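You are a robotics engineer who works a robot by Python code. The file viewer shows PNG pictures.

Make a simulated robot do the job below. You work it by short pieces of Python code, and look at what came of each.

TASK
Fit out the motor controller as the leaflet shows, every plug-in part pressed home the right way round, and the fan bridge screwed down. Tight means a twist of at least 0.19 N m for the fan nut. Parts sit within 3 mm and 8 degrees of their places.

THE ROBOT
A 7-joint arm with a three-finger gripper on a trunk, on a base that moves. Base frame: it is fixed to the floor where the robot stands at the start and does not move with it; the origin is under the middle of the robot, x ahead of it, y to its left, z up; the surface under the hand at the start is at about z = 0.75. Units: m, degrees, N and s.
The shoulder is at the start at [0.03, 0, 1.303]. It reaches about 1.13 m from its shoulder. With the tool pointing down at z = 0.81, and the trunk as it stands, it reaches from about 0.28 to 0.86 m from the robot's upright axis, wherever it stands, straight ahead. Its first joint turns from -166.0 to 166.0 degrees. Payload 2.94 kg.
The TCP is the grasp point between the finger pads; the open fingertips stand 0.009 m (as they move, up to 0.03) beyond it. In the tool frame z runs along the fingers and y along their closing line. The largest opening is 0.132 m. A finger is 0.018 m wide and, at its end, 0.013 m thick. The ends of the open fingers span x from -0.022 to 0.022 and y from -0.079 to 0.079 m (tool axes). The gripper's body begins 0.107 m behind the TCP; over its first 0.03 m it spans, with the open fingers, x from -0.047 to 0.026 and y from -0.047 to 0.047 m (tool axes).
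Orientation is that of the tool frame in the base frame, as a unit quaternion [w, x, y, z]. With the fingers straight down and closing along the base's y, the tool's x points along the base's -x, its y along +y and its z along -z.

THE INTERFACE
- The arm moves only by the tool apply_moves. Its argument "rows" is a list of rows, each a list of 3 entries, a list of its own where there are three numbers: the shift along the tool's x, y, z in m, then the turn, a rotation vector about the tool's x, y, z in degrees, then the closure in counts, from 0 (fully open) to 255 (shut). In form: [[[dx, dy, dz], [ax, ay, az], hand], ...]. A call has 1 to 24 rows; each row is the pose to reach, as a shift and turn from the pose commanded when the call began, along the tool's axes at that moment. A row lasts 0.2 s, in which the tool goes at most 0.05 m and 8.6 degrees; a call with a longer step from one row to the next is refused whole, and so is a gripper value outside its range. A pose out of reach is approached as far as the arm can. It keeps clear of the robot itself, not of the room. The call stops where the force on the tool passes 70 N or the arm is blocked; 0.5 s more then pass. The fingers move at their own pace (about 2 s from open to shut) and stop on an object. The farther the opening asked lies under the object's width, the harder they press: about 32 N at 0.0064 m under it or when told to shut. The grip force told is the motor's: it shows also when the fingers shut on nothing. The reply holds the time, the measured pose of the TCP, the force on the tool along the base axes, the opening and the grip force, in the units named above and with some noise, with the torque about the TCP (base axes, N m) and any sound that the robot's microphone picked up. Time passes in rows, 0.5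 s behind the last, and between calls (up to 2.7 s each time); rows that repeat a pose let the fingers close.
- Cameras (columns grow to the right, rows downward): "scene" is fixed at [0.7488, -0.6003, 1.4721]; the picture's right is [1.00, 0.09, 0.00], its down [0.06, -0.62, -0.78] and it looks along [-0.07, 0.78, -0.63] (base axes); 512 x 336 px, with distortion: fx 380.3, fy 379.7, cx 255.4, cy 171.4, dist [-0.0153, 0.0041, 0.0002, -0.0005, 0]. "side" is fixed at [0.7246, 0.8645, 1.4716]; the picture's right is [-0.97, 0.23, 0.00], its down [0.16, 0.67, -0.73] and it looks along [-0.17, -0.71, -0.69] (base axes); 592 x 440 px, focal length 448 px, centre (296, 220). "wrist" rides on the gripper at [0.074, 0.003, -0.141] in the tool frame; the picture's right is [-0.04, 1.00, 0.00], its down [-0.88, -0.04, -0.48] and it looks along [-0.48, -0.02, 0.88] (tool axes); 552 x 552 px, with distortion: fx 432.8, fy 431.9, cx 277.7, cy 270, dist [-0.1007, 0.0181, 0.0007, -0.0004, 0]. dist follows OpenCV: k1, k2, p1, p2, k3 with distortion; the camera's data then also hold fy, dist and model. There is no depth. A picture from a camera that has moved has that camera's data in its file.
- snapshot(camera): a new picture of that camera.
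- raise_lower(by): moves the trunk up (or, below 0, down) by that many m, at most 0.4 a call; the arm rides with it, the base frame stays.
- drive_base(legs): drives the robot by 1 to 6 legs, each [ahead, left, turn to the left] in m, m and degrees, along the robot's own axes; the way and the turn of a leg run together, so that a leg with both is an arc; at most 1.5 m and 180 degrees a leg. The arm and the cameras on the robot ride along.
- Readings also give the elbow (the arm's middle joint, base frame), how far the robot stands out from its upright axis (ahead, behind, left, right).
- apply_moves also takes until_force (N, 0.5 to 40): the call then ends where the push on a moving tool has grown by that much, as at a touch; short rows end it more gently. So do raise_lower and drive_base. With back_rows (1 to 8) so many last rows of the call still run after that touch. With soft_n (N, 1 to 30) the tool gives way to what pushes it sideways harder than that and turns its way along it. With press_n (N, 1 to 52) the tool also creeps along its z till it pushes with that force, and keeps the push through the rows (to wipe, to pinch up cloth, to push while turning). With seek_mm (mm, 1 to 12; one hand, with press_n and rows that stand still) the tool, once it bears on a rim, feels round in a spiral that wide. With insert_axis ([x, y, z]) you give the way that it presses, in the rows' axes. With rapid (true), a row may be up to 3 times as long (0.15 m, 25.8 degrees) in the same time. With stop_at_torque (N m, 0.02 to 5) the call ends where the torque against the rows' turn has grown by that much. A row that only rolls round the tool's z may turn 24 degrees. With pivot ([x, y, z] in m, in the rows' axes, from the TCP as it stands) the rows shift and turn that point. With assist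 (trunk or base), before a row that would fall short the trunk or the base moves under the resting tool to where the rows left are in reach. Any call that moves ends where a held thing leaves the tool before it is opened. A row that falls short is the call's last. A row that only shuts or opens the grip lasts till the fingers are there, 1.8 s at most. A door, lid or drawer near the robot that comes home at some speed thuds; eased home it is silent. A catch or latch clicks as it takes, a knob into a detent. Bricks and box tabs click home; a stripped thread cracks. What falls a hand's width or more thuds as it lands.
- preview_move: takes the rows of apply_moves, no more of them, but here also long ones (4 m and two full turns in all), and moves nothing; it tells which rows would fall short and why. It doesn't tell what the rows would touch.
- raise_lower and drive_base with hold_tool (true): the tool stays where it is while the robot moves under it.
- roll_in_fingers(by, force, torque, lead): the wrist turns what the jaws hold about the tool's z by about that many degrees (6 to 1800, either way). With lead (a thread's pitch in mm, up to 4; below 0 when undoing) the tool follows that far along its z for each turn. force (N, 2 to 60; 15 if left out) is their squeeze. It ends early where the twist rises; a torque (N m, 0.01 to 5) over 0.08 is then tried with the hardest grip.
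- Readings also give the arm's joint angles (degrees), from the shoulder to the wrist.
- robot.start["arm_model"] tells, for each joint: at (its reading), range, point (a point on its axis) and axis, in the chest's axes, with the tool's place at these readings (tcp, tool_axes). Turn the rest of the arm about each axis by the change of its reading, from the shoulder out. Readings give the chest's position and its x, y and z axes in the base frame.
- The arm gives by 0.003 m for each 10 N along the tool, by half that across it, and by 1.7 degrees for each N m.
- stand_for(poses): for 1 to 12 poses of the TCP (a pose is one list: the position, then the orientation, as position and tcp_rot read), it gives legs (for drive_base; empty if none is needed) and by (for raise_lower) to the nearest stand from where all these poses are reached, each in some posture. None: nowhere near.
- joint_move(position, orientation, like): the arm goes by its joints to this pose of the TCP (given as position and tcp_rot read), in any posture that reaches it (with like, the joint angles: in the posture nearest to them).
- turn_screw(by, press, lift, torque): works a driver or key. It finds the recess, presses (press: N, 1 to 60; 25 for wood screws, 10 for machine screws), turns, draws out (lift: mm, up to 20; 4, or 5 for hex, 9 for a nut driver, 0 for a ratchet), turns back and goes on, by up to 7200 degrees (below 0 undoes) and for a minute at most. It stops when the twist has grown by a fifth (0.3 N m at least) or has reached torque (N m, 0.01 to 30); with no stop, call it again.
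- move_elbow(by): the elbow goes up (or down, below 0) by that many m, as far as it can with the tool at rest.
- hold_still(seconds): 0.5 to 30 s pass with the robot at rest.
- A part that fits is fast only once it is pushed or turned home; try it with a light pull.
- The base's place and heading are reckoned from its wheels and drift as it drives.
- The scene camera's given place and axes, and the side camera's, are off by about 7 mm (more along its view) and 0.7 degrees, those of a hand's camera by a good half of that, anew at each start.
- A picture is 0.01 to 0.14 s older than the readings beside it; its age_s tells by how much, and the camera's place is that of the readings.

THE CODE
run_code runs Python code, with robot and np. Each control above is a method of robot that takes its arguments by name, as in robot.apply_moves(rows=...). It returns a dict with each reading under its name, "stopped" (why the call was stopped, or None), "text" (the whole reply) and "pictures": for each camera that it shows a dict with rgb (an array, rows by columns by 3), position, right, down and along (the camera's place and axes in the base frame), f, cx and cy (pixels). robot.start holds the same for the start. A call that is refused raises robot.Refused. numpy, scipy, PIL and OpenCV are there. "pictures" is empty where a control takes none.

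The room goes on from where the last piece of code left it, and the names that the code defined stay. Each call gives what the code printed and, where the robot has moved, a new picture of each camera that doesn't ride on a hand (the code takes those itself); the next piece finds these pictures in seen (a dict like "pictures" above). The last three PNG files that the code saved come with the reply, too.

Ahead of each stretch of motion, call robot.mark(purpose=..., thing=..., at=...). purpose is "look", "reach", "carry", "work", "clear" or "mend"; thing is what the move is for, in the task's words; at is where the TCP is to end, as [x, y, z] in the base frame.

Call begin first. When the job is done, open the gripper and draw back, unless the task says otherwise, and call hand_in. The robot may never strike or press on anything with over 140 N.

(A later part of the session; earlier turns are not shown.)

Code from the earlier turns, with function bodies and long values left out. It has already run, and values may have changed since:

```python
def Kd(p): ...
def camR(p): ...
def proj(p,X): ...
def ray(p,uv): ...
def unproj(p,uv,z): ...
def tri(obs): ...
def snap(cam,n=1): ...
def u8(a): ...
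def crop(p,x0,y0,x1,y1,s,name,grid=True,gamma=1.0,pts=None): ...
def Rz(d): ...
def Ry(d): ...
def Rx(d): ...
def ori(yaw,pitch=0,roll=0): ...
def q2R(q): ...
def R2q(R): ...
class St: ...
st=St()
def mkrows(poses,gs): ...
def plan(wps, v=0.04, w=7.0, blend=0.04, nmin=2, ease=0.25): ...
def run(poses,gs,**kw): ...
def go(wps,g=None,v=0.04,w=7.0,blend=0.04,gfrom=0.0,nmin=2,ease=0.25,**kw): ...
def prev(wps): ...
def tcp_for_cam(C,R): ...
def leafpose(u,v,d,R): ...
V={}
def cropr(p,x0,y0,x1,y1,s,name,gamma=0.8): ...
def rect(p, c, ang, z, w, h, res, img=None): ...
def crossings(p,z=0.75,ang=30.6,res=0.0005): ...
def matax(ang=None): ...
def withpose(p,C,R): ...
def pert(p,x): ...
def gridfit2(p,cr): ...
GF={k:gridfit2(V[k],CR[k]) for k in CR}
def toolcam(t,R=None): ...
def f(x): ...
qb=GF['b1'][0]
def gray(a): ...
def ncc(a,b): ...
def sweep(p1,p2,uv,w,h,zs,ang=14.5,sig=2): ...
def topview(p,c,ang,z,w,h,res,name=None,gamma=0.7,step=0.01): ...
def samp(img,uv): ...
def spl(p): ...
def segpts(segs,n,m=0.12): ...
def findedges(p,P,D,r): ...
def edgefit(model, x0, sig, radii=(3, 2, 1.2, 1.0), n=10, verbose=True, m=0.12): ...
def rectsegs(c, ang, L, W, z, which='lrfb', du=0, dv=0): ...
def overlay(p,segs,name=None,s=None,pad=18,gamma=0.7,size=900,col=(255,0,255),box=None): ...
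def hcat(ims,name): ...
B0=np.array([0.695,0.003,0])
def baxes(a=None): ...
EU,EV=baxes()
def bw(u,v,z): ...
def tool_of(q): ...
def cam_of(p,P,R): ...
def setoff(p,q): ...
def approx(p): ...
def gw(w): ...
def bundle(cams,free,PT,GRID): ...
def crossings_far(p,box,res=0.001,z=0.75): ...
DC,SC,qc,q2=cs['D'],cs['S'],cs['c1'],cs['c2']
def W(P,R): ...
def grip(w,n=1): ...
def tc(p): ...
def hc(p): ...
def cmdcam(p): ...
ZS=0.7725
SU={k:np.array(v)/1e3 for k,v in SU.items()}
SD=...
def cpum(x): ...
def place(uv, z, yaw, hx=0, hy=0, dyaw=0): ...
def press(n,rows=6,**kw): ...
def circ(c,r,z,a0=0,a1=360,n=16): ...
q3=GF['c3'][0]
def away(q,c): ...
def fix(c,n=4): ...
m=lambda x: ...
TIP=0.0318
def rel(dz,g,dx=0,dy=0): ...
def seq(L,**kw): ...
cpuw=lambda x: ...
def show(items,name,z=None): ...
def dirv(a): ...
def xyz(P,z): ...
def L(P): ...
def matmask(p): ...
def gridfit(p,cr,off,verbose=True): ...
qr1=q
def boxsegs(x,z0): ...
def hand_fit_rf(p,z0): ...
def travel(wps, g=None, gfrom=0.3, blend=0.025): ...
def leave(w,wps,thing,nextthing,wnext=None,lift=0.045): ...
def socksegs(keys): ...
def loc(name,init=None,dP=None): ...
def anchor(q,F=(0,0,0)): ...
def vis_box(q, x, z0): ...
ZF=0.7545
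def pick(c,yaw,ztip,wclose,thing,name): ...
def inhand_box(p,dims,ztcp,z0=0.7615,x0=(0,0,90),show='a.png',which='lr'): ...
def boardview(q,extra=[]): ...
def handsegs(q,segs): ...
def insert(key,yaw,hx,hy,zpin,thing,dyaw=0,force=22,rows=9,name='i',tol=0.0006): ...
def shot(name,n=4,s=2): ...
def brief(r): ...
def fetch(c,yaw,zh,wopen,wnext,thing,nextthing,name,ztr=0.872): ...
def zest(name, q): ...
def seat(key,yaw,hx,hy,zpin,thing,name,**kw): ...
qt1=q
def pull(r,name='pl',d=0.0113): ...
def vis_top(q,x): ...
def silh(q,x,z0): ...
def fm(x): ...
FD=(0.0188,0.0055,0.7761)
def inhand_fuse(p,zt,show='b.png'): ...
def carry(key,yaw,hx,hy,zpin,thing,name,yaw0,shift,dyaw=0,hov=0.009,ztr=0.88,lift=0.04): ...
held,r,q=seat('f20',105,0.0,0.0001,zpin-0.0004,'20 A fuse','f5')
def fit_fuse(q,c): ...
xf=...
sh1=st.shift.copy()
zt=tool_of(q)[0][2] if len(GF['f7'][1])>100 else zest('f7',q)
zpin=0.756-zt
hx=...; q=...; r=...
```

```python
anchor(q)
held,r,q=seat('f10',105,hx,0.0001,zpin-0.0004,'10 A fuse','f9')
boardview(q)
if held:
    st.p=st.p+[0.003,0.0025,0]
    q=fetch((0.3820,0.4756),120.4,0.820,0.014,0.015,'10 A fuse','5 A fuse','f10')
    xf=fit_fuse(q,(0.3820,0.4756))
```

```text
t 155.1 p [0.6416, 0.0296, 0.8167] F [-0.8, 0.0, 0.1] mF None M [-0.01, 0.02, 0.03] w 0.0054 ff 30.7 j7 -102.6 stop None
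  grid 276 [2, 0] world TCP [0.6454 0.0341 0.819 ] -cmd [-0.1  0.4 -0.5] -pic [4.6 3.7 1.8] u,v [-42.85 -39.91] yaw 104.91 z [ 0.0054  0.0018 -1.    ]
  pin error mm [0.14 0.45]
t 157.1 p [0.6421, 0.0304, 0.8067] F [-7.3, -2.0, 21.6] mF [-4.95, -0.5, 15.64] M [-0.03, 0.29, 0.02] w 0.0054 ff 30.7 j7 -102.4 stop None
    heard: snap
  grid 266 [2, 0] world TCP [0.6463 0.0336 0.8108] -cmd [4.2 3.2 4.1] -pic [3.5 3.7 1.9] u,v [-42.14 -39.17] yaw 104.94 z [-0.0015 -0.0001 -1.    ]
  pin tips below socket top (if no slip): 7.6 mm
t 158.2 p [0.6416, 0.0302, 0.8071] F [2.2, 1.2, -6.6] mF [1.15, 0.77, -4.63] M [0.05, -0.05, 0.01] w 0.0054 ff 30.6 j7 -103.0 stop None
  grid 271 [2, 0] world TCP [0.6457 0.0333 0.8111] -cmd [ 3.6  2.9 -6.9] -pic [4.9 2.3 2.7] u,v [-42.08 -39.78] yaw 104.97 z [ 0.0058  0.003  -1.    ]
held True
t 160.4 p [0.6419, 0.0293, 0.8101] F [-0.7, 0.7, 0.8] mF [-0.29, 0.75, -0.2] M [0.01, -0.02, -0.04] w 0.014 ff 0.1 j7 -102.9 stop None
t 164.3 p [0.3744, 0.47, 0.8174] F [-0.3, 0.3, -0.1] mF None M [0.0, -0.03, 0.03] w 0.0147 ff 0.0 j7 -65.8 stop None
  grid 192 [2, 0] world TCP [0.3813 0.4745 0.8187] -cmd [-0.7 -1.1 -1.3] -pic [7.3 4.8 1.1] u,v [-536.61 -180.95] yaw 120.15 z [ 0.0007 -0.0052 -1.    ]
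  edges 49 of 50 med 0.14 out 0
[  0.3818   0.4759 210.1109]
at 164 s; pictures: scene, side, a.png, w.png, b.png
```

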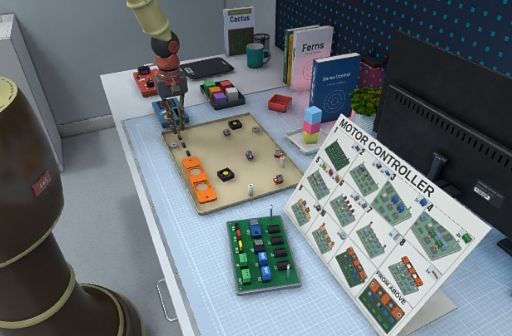

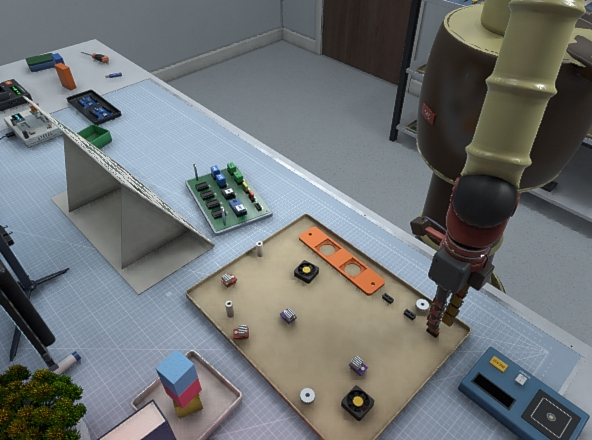

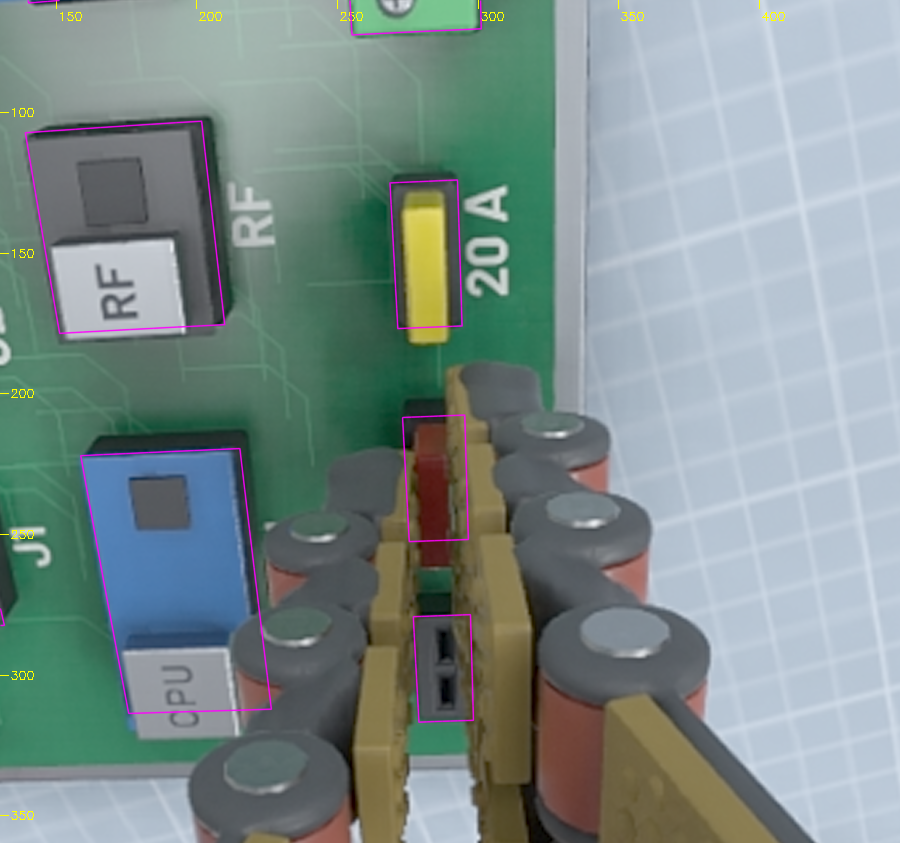

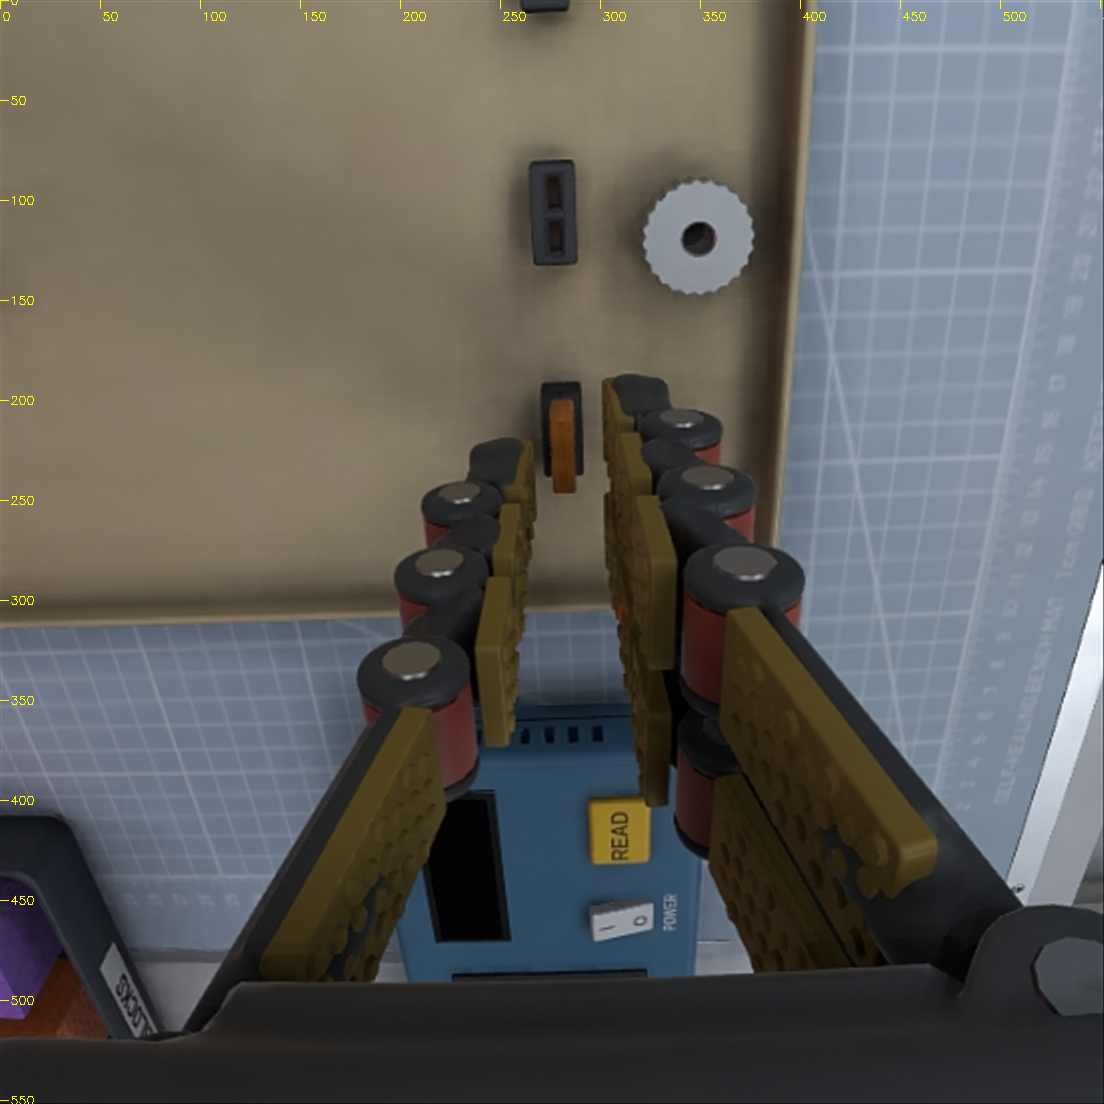

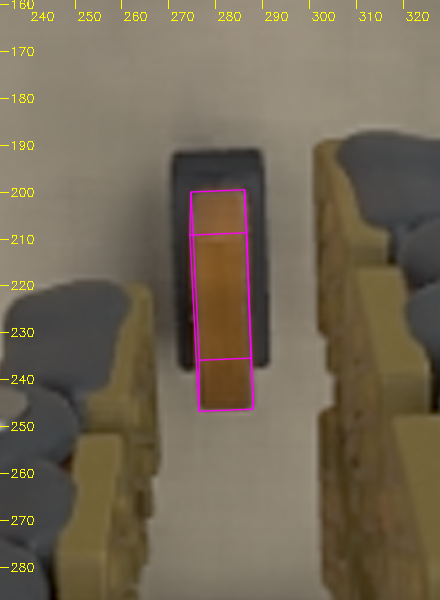

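```python
qf10=q; anchor(q); sh1=st.shift+[0.003,0.0025,0]
r,q=pick(xf,120.3,0.7672,0,'5 A fuse','f11')
zt=tool_of(q)[0][2] if len(GF['f11'][1])>100 else zest('f11',q); zpin=0.756-zt
hx=inhand_fuse(V['f11'],zt,None)
if 0.005<r['gripper_width']<0.0065:
    r,q=carry('f5',105,hx,0.0001,zpin,'5 A fuse','f12',120.3,sh1*0.8,ztr=0.87,lift=0.045)
    hx=inhand_fuse(V['f12'],zt,None)
    boardview(q,handsegs(q,boxsegs(np.r_[hx,0,90,FD[0],FD[1],FD[2]-zt],0.763-zt)))
# drivers: x = centre, heading of v (toward the heat sink), sizes
def drv_pcb(x,z=0.765,which='lrfb'): return rectsegs(x[:2],x[2],x[3],x[4],z,which)
views=[qc,q2,q3,qr1,qt1]
x0=[0.6340,0.3830,120,0.020,0.028]
xp=edgefit(lambda x:[(qt1,drv_pcb(x,x[5],'rf')),(q2,drv_pcb(x,x[5],'lf')),(q3,drv_pcb(x,x[5],'lf')),(qc,drv_pcb(x,x[5],'lf')),(qr1,drv_pcb(x,x[5],'b'))],x0+[0.765],[.003,.003,4,.002,.002,.002],radii=(4,2,1.5,1)); print(xp)
segs=drv_pcb(xp,xp[5])
hcat([overlay(qq,segs,size=520,pad=16,gamma=0.6) for qq in (q2,qr1,qt1)],'b.png')
```

```text
t 165.6 p [0.3753, 0.4719, 0.7953] F [-0.2, -0.2, 0.5] mF None M [0.03, 0.02, -0.01] w 0.0147 ff 0.0 j7 -67.4 stop None
t 166.6 p [0.3753, 0.4718, 0.7954] F [-0.5, 0.4, 0.2] mF [0.09, -0.16, 0.14] M [0.03, -0.03, -0.02] w 0.0055 ff 30.7 j7 -67.5 stop None
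  grid 190 [2, 0] world TCP [0.3825 0.4767 0.7995] -cmd [0.7 0.8 0.5] -pic [7.5 4.6 1.8] u,v [-538.45 -179.3 ] yaw 120.64 z [-0.0027  0.0017 -1.    ]
  edges 15 of 15 med 0.23 out 0
  in hand x mm [-0.4121]
t 170.5 p [0.6344, 0.0677, 0.8216] F [-0.5, -1.2, -0.3] mF None M [-0.01, -0.01, -0.01] w 0.0055 ff 31.4 j7 -99.5 stop None
  grid 308 [2, 0] world TCP [0.6383 0.071  0.8227] -cmd [ 2.4  1.5 -2.4] -pic [4.2 3.5 2.4] u,v [-80.36 -37.16] yaw 105.36 z [-0.0046  0.0008 -1.    ]
  edges 15 of 15 med 0.26 out 0
  in hand x mm [-0.4118]
  edges 88 of 90 med 0.21 out 3
[  0.6335   0.3825 116.7366   0.0196   0.0285   0.7676]
at 170 s; pictures: scene, side, a.png, b.png
```

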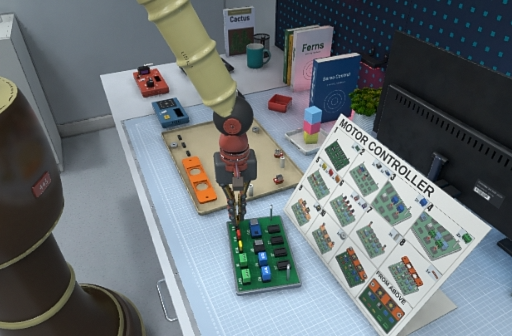

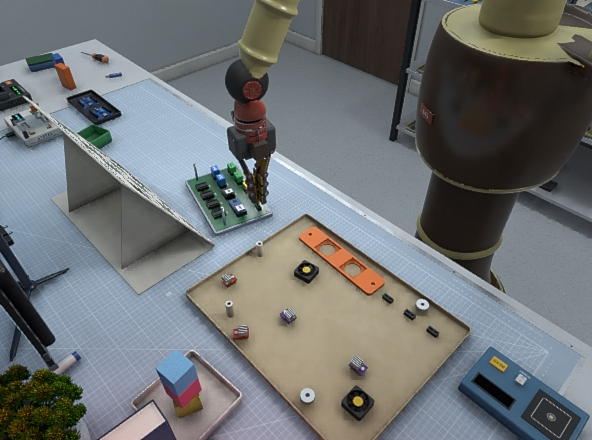

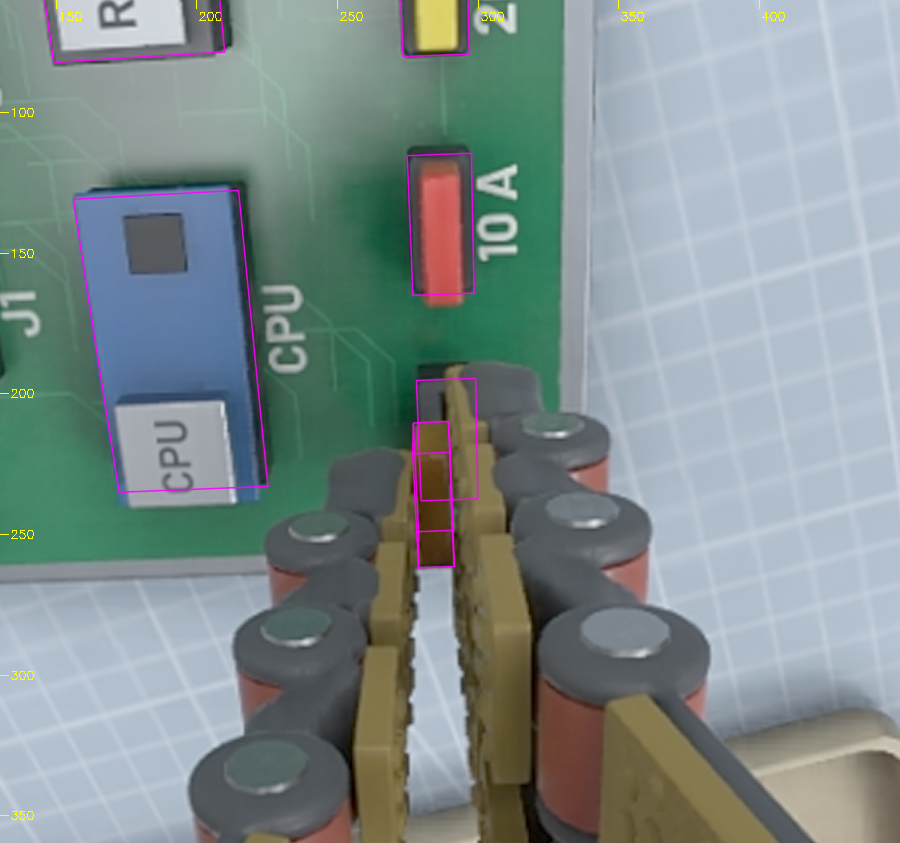

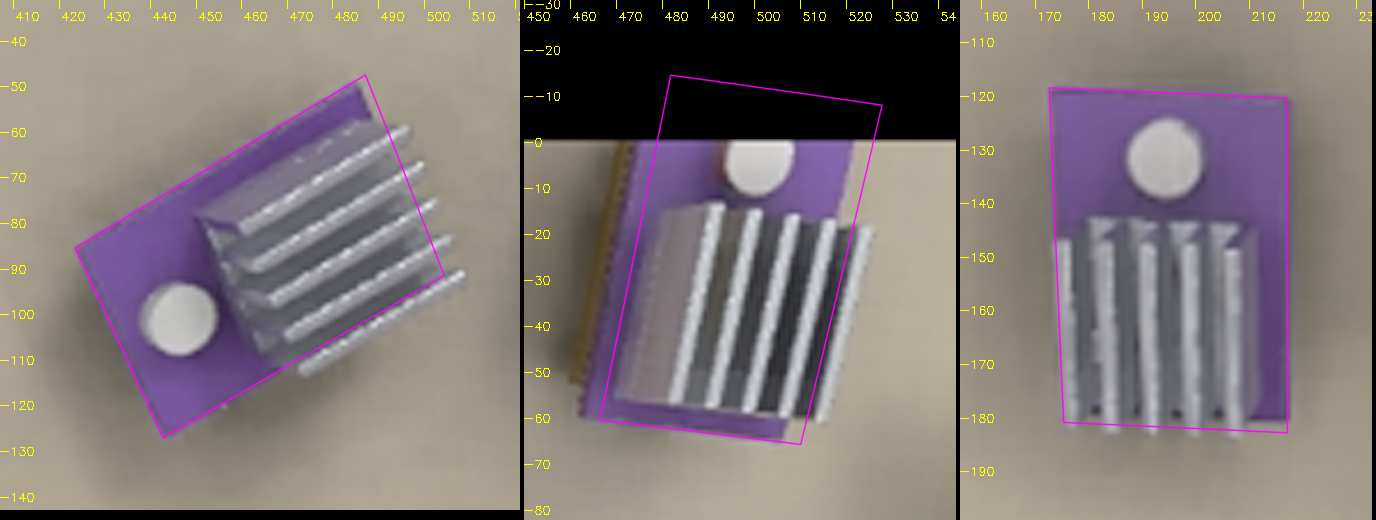

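```python
anchor(q)
held,r,q=seat('f5',105,hx,0.0001,zpin-0.0004,'5 A fuse','f13')
cor={'fr':[(qt1,(172.5,118.3)),(q2,(443.5,126.8)),(qc,(403,110.7))],
 'fl':[(qt1,(217.3,120.4)),(q2,(423.8,85.3)),(qc,(384,81.6))],
 'bl':[(qt1,(217.5,180.4)),(q2,(485.2,49.1)),(qc,(426.3,50.3)),(qr1,(506.5,64.8))],
 'pot':[(qt1,(194.3,131.5)),(q2,(446,100.7)),(qc,(402.3,91.3))],
 'finL_f':[(qt1,(207,148)),(q2,(459.7,81.3)),(qc,(408,77.3)),(qr1,(524.7,18.7))],
 'finL_b':[(qt1,(207.7,183.7)),(q2,(496.7,58.7)),(qc,(433,57.8)),(qr1,(514,60.3))],
 'finR_f':[(qt1,(175,146.5)),(q2,(473,112.3)),(qc,(421,98)),(qr1,(491.7,13.7))],
 'finR_b':[(qt1,(177,182.3)),(q2,(508.7,91.3)),(qc,(445.3,79.3)),(qr1,(482.5,57))]}
X={}
for k,o in cor.items(): X[k],e=tri(o); print(k,X[k],np.abs(e).max())
ev_=X['bl']-X['fl']; ev_[2]=0; print('len',np.linalg.norm(ev_),np.degrees(np.arctan2(ev_[1],ev_[0])),'wid',np.linalg.norm((X['fr']-X['fl'])[:2]))
cen=(X['fr']+X['bl'])/2; ang=np.degrees(np.arctan2(ev_[1],ev_[0])); eu_,ev2=baxes(ang); print(cen)
for k in X: print(k,np.round([(X[k]-cen)@eu_*1e3,(X[k]-cen)@ev2*1e3],2))
```

```text
t 171.5 p [0.6318, 0.0658, 0.8156] F [-0.1, 0.1, 0.8] mF None M [-0.07, 0.02, -0.02] w 0.0055 ff 31.0 j7 -99.0 stop None
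  grid 298 [2, 0] world TCP [0.6358 0.069  0.8185] -cmd [-0.1 -0.5  0.9] -pic [4.9 3.4 3.1] u,v [-79.07 -40.1 ] yaw 104.83 z [ 0.0027  0.0011 -1.    ]
  pin error mm [ 0.04 -0.44]
t 173.4 p [0.6324, 0.0668, 0.806] F [-5.5, 1.4, 22.0] mF [-3.17, 0.51, 15.21] M [0.0, 0.24, 0.04] w 0.0055 ff 30.7 j7 -99.1 stop None
    heard: snap
  grid 290 [2, 0] world TCP [0.6361 0.0694 0.8089] -cmd [3.7 2.6 2.9] -pic [5.  2.9 1.9] u,v [-79.37 -39.67] yaw 104.90 z [ 0.0003  0.0015 -1.    ]
  pin tips below socket top (if no slip): 7.5 mm
t 174.5 p [0.6322, 0.0669, 0.8063] F [0.2, -2.3, -5.0] mF [-0.2, -2.15, -3.79] M [-0.08, -0.07, 0.04] w 0.0055 ff 30.8 j7 -98.6 stop None
  grid 280 [2, 0] world TCP [0.636  0.0696 0.8092] -cmd [ 3.6  2.8 -8.1] -pic [4.9 3.3 2.1] u,v [-79.56 -39.77] yaw 104.89 z [ 0.0027 -0.0012 -1.    ]
held True
fr [0.6486 0.3744 0.7678] 0.7
fl [0.6309 0.3653 0.7684] 0.5
bl [0.6188 0.3909 0.7654] 1.0
pot [0.6377 0.3747 0.7688] 0.7
finL_f [0.6295 0.3765 0.7774] 1.4
finL_b [0.6223 0.3906 0.777 ] 1.2
finR_f [0.6418 0.3826 0.7773] 0.9
finR_b [0.6344 0.3967 0.777 ] 0.7
len 0.028243717853963228 115.39443019922209 wid 0.019870731614781787
[0.6337 0.3826 0.7666]
fr [  9.93 -13.8 ]
fl [ -9.93 -14.44]
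bl [-9.93 13.8 ]
pot [ 0.22 -8.91]
finL_f [-6.41 -3.76]
finL_b [-6.92 12.1 ]
finR_f [ 7.26 -3.45]
finR_b [ 6.7 12.4]
at 175 s; pictures: scene, side
```

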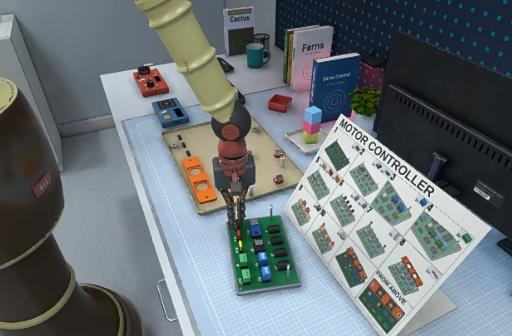

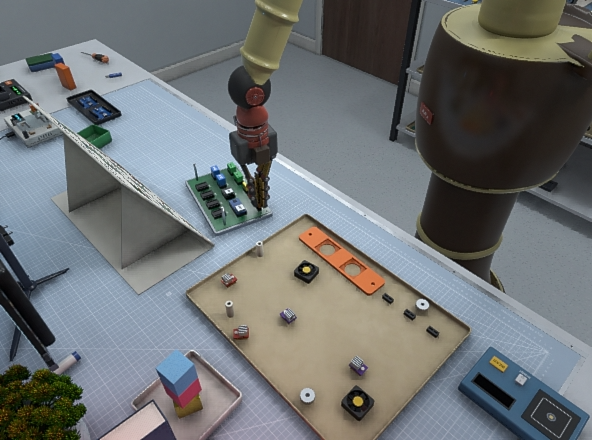

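```python
st.p=st.p+[0.002,0.001,0]
c=np.array([0.6340,0.3830,0])+dirv(116)*0.004
q=fetch(c,116,0.823,0.014,0.026,'5 A fuse','purple driver','d1')
def drv(x,zp=0.765,zh=0.777):
    return rectsegs(x[:2],x[2],0.020,0.028,zp),rectsegs(x[:2],x[2],0.015,0.016,zh,dv=0.004)
def fit_drv(q,x0,show='b.png',zp=0.765,zh=0.777,which='lr'):
    def m(x):
        P=rectsegs(x[:2],x[2],0.020,0.028,zp,which)+rectsegs(x[:2],x[2],0.020,0.028,zp-0.003,'f')
        return [(q,P)]
    x=edgefit(m,x0,[.002,.002,3],radii=(4,2,1,1)); print(x)
    a,b=drv(x,zp,zh)
    if show: overlay(q,a+b,show,size=800,pad=20,gamma=0.6)
    return x
xd=fit_drv(q,[0.6340,0.3830,116])
```

```text
t 176.3 p [0.6322, 0.0646, 0.8071] F [-0.1, 0.3, -0.1] mF [-0.3, 0.28, -0.3] M [-0.05, -0.04, -0.01] w 0.0141 ff 0.1 j7 -98.9 stop None
t 179.4 p [0.6246, 0.3809, 0.8219] F [-0.2, -0.2, 0.6] mF None M [0.01, 0.0, 0.02] w 0.026 ff 0.0 j7 -83.4 stop None
  grid 156 [2, 0] world TCP [0.6308 0.3853 0.8247] -cmd [-1.5 -1.2  1.7] -pic [6.9 2.6 1.6] u,v [-385.94   36.93] yaw 115.81 z [-0.0007 -0.0045 -1.    ]
  edges 30 of 30 med 0.17 out 0
[  0.6337   0.3837 116.8005]
at 179 s; pictures: scene, side, w.png, b.png
```

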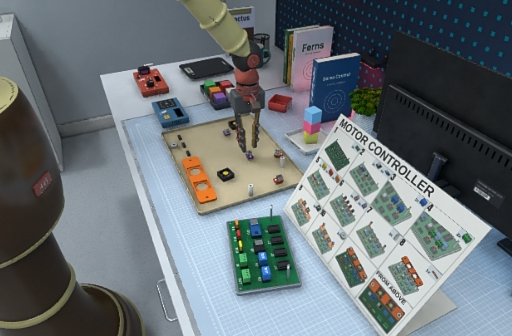

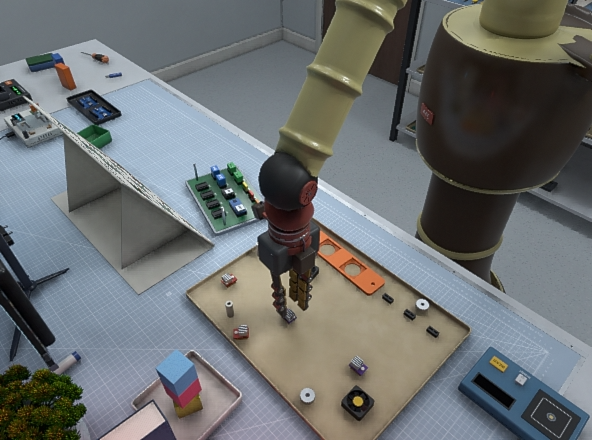

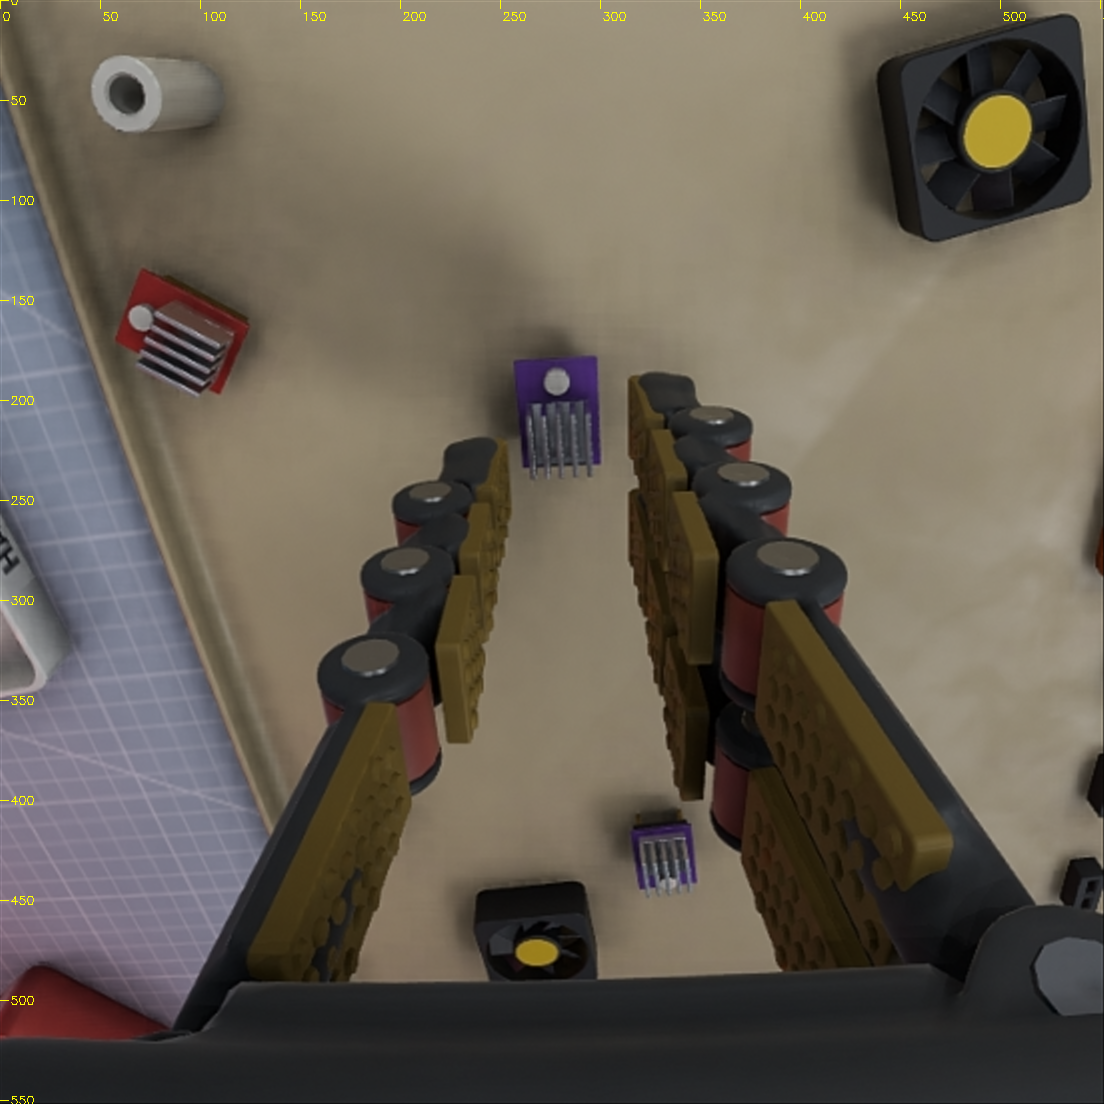

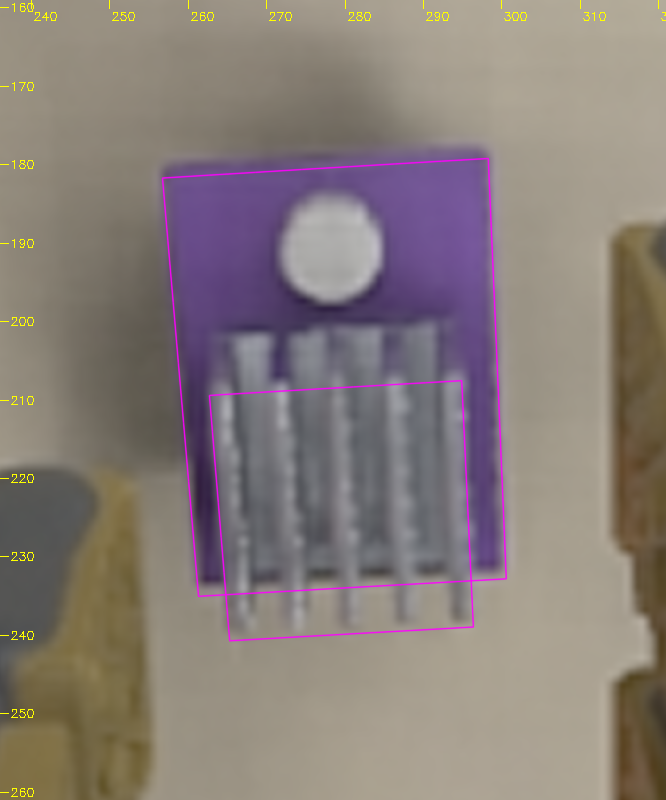

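```python
ZD=0.7645
def drvsegs(x,zp,lr=True):
    b=rectsegs(x[:2],x[2],0.020,0.0277,zp,'b')[0]; d=b[1]-b[0]
    S=rectsegs(x[:2],x[2],0.020,0.0277,zp-0.002,'f')
    return (rectsegs(x[:2],x[2],0.020,0.0277,zp,'lr') if lr else [])+S+([(b[0],b[0]+d*0.09),(b[1]-d*0.09,b[1])] if lr else [])
def fit_drv(q,x0,show='b.png'):
    x=edgefit(lambda x:[(q,drvsegs(x,ZD))],x0,[.002,.002,3],radii=(4,2,1,1)); print(x)
    a,b=drv(x,ZD)
    if show: overlay(q,a+b,show,size=600,pad=20,gamma=0.6)
    return x
def pick_drv(xd,thing,name):
    c=xyz(xd,0)+dirv(xd[2])*0.004; tg=np.array([c[0],c[1],0.7663+TIP]); R=ori(xd[2])
    robot.mark(purpose='reach',thing=thing,at=L(tg)); dz=st.p[2]-tg[2]
    r=go([(tg+[0,0,dz*0.6],R),(tg,R)],v=0.008,blend=0.004,until_force=8)
    if r['stopped']: return r,None,None
    shot(name+'o',s=0); q=loc(name+'o'); zt=tool_of(q)[0][2] if len(GF[name+'o'][1])>100 else zest(name+'o',q)
    qo=hc(V[name+'o'])
    x=edgefit(lambda x:[(qo,drvsegs(x,ZD-zt))],[-0.004,0,0],[.002,.002,2],radii=(4,2,1,1)); print('  before closing',x*[1e3,1e3,1])
    r=grip(0.006); shot(name,s=0)
    return r,zt,x
def inhand_drv(name,zt,x,ref,show='b.png'):
    # the front edge of the board gives the place along the hand's x
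    q=hc(V[name]); f=lambda q:edgefit(lambda y:[(q,rectsegs([y[0],0],0,0.011,0.0277,ZD-zt-0.002,'f'))],[x[0]],[.002],radii=(3,2,1,1),verbose=False)[0]
    hx=x[0]+f(q)-f(hc(V[ref])); print('  in hand x mm %.2f'%(hx*1e3))
    a,b=drv([hx,0.0001,0],ZD-zt,0.777-zt)
    if show: overlay(q,a+b,show,size=700,pad=20,gamma=0.6)
    return hx
qd1=q; xd=fit_drv(q,xd,None); anchor(q); sh1=st.shift+[0.002,0.001,0]
r,zt,xo=pick_drv(xd,'purple driver','d2')
hx=inhand_drv('d2',zt,xo,'d2o')
```

```text
edges 50 of 50 med 0.08 out 0
[  0.6338   0.3834 116.3745]
t 181.1 p [0.6252, 0.3836, 0.7948] F [0.6, 0.0, 0.8] mF None M [0.05, 0.0, -0.02] w 0.026 ff 0.1 j7 -84.3 stop None
  grid 125 [2, 0] world TCP [0.632  0.3872 0.7986] -cmd [-0.   0.1  0.5] -pic [6.1 3.6 1.7] u,v [-387.37   38.59] yaw 116.30 z [ 0.0019  0.0076 -1.    ]
  edges 50 of 50 med 0.11 out 0
  before closing [-4.4337  0.2602  0.4479]
t 182.1 p [0.6256, 0.3834, 0.7944] F [-0.5, -0.1, 0.3] mF [0.05, 0.18, 0.08] M [0.0, 0.04, 0.02] w 0.0152 ff 26.7 j7 -84.5 stop None
  in hand x mm -3.73
at 182 s; pictures: scene, side, b.png
```

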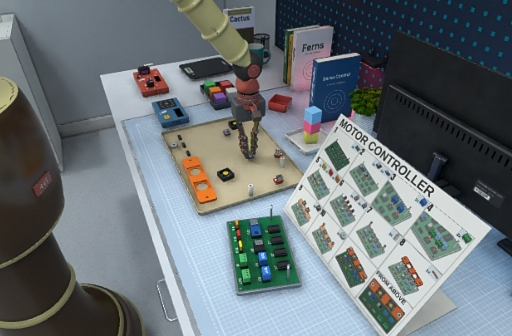

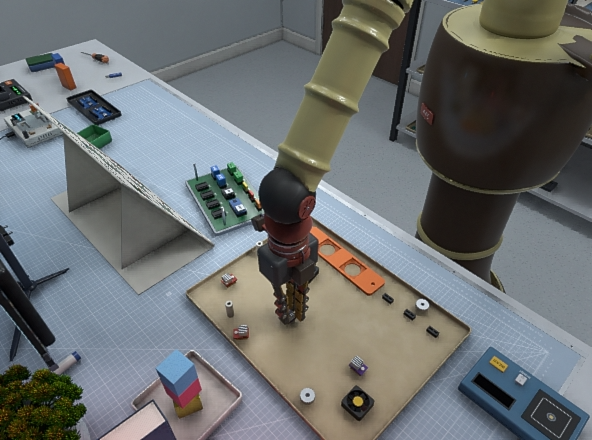

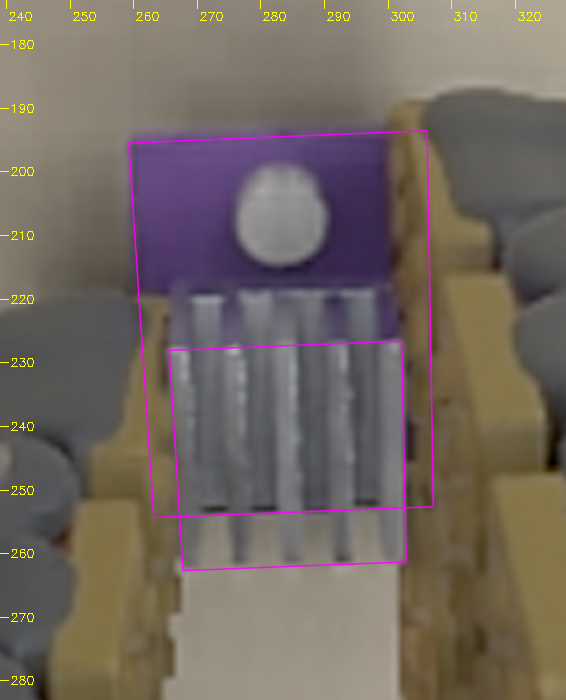

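```python
def carry(key,yaw,hx,hy,zpin,thing,name,yaw0,shift,dyaw=0,hov=0.009,ztr=0.88,lift=0.04,top=0.025):
    st.p=st.p-shift
    a=place(SU[key],ZS-zpin+hov,yaw,hx,hy,dyaw); P0=st.p.copy(); y1=yaw-dyaw
    robot.mark(purpose='carry',thing=thing,at=L(a[0]-[0,0,hov+0.006]))
    w=[(P0+[0,0,lift],st.R.copy())]
    for t,s in ((0.12,0.1),(0.5,0.5),(0.9,0.95)): w.append((xyz(P0+t*(a[0]-P0),ztr)-[0.03*(t==0.5),0,0],ori(yaw0+s*(y1-yaw0))))
    w+=[(a[0]+[0,0,top],a[1]),a]
    r=travel(w); st.yaw=y1; p=shot(name,s=0); q=loc(name,dP=np.array([0.004,0.0032,0.0022])); return r,q
zpin=ZF-zt
r,q=carry('j1',15,hx,0.0001,zpin,'purple driver','d3',116.4,sh1*0.7,ztr=0.885,top=0.042)
hx=inhand_drv('d3',zt,xo,'d2o')
a,b=drv([hx,0.0001,0],ZD-zt,0.777-zt)
overlay(q,socksegs(SU.keys())+handsegs(q,a+b),'a.png',box=(0,0,552,400),size=1400,gamma=0.6); pass
```

```text
t 186.7 p [0.7298, 0.0675, 0.8221] F [0.5, -0.2, 0.1] mF None M [0.02, -0.01, -0.02] w 0.0152 ff 26.7 j7 -10.5 stop None
  grid 238 [2, 0] world TCP [0.7328 0.0708 0.8246] -cmd [-0.7 -0.6 -1. ] -pic [3.  3.3 2.2] u,v [-55.75  54.09] yaw 15.14 z [ 0.0016  0.0088 -1.    ]
  in hand x mm -3.82
at 187 s; pictures: scene, side, b.png, a.png
```

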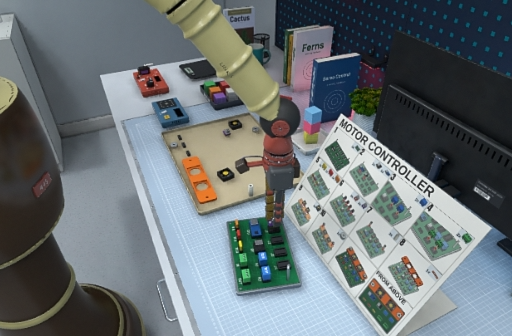

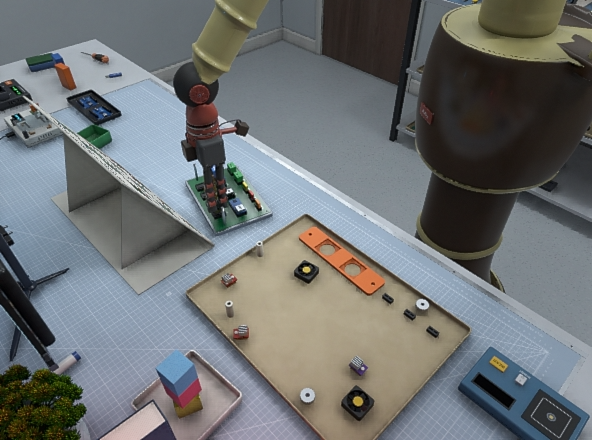

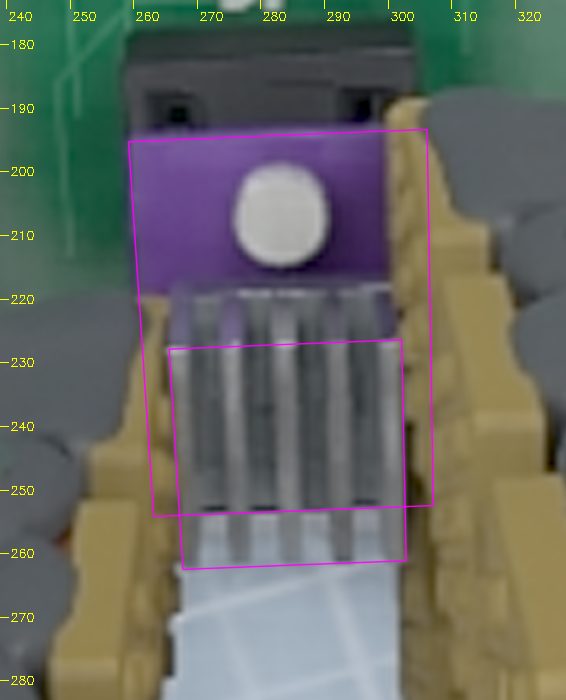

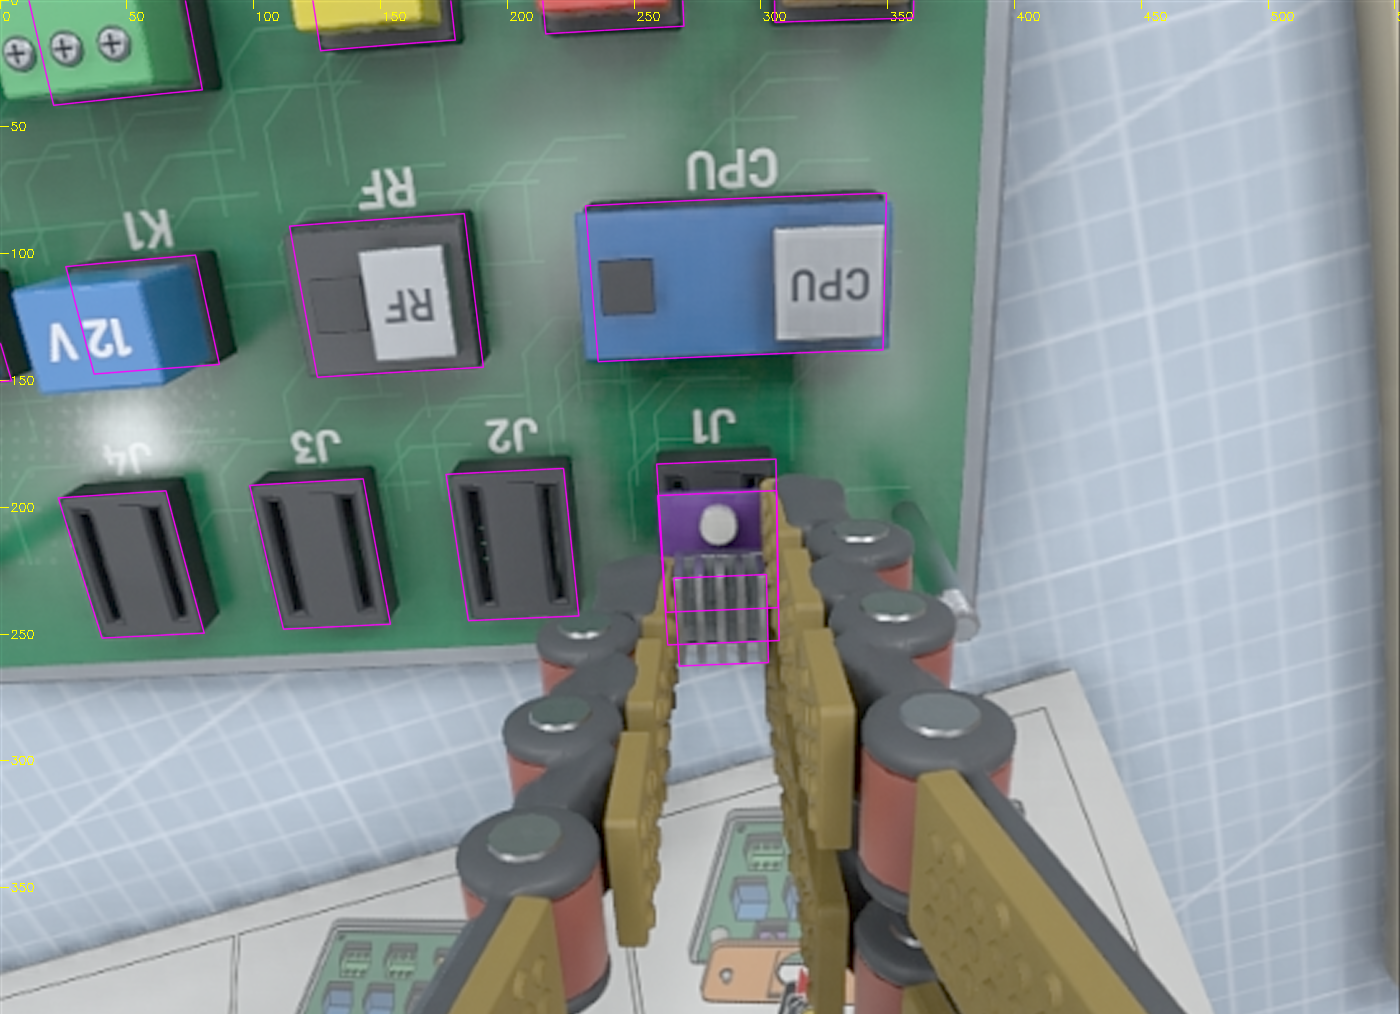

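```python
qd3=q
for k in ['j2','j3','j4']:
    c=bw(*SU[k],0); x=edgefit(lambda x:[(qq,rectsegs(x[:2],15,x[2],x[3],ZS)) for qq in (qb,qd3)],[c[0],c[1],*SD[k]],[.001,.001,.0005,.0005],radii=(1.2,1,1),verbose=False)
    d=xyz(x,0)-B0; print(k,np.round([d@EU*1e3,d@EV*1e3,x[2]*1e3,x[3]*1e3],2),SU[k]*1e3)
anchor(q)
held,r,q=seat('j1',15,hx,0.0001,zpin,'purple driver','d4')
boardview(q)
def fetch(c,yaw,zh,wopen,wnext,thing,nextthing,name,ztr=0.872,lift=0.045):
    P0=st.p.copy(); y0=st.yaw; c=xyz(c,zh); w=[]
    for t,s in ((0.1,0.08),(0.5,0.55),(0.92,0.97)): w.append((xyz(P0+t*(c-P0),ztr)-[0.03*(t==0.5),0,0],ori(y0+s*(yaw-y0))))
    w.append((c,ori(yaw)))
    r=leave(wopen,w,thing,nextthing,wnext=wnext,lift=lift); st.yaw=yaw
    shot(name); return loc(name,dP=np.array([0.0052,0.003,0.0022]))
if held:
    c=np.array([0.7315,0.2707,0])+dirv(28)*0.004
    q=fetch(c,28,0.823,0.021,0.026,'purple driver','red driver','d5',ztr=0.885,lift=0.062)
    xd=fit_drv(q,[0.7315,0.2707,28])
```

```text
j2 [-17.43  51.22  21.41  29.65] [-17.3  51.2]
j3 [20.42 51.27 21.59 29.85] [20.1 51.2]
j4 [58.42 51.31 21.66 29.69] [58.4  51.25]
t 187.6 p [0.7298, 0.0668, 0.8153] F [0.2, -1.0, 0.3] mF None M [-0.03, 0.0, -0.03] w 0.0152 ff 26.4 j7 -9.5 stop None
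  grid 225 [2, 0] world TCP [0.7338 0.0712 0.8177] -cmd [ 0.2 -0.2 -0.1] -pic [2.9 2.7 2.3] u,v [-55.86  55.13] yaw 15.18 z [ 0.0007 -0.0012 -1.    ]
  pin error mm [ 0.2  -0.27]
t 189.6 p [0.7318, 0.0677, 0.8071] F [-8.1, -2.3, 21.3] mF [-4.21, -2.75, 15.68] M [-0.04, 0.15, 0.01] w 0.0152 ff 26.3 j7 -9.2 stop None
    heard: snap
  grid 212 [2, 0] world TCP [0.7345 0.0715 0.8097] -cmd [2.7 3.8 2.6] -pic [4.5 2.4 1.8] u,v [-55.92  55.9 ] yaw 15.16 z [-0.0005 -0.0035 -1.    ]
  pin tips below socket top (if no slip): 6.9 mm
t 190.7 p [0.7316, 0.0676, 0.8072] F [0.3, 0.2, -2.6] mF [-0.25, -0.19, -1.47] M [0.02, -0.09, 0.0] w 0.0152 ff 26.0 j7 -9.5 stop None
  grid 216 [2, 0] world TCP [0.7343 0.0714 0.8097] -cmd [ 2.5  3.7 -8.7] -pic [4.4 2.6 0.7] u,v [-55.87  55.7 ] yaw 15.20 z [ 0.0041 -0.0008 -1.    ]
held True
t 191.8 p [0.73, 0.0684, 0.8082] F [0.7, -0.1, 0.6] mF [0.81, -0.15, -1.93] M [0.02, 0.01, 0.0] w 0.0214 ff 0.0 j7 -9.5 stop None
t 194.5 p [0.7315, 0.2693, 0.8208] F [0.0, 0.1, -0.3] mF None M [-0.03, 0.0, -0.04] w 0.026 ff 0.1 j7 -6.9 stop None
  grid 366 [2, 0] world TCP [0.736  0.2733 0.8235] -cmd [0.9 0.7 0.5] -pic [5.  1.8 3.7] u,v [-250.49  109.54] yaw 27.76 z [-0.0049  0.0025 -1.    ]
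  edges 50 of 50 med 0.15 out 1
[ 0.7319  0.271  27.6184]
at 194 s; pictures: scene, side, a.png, w.png, b.png
```

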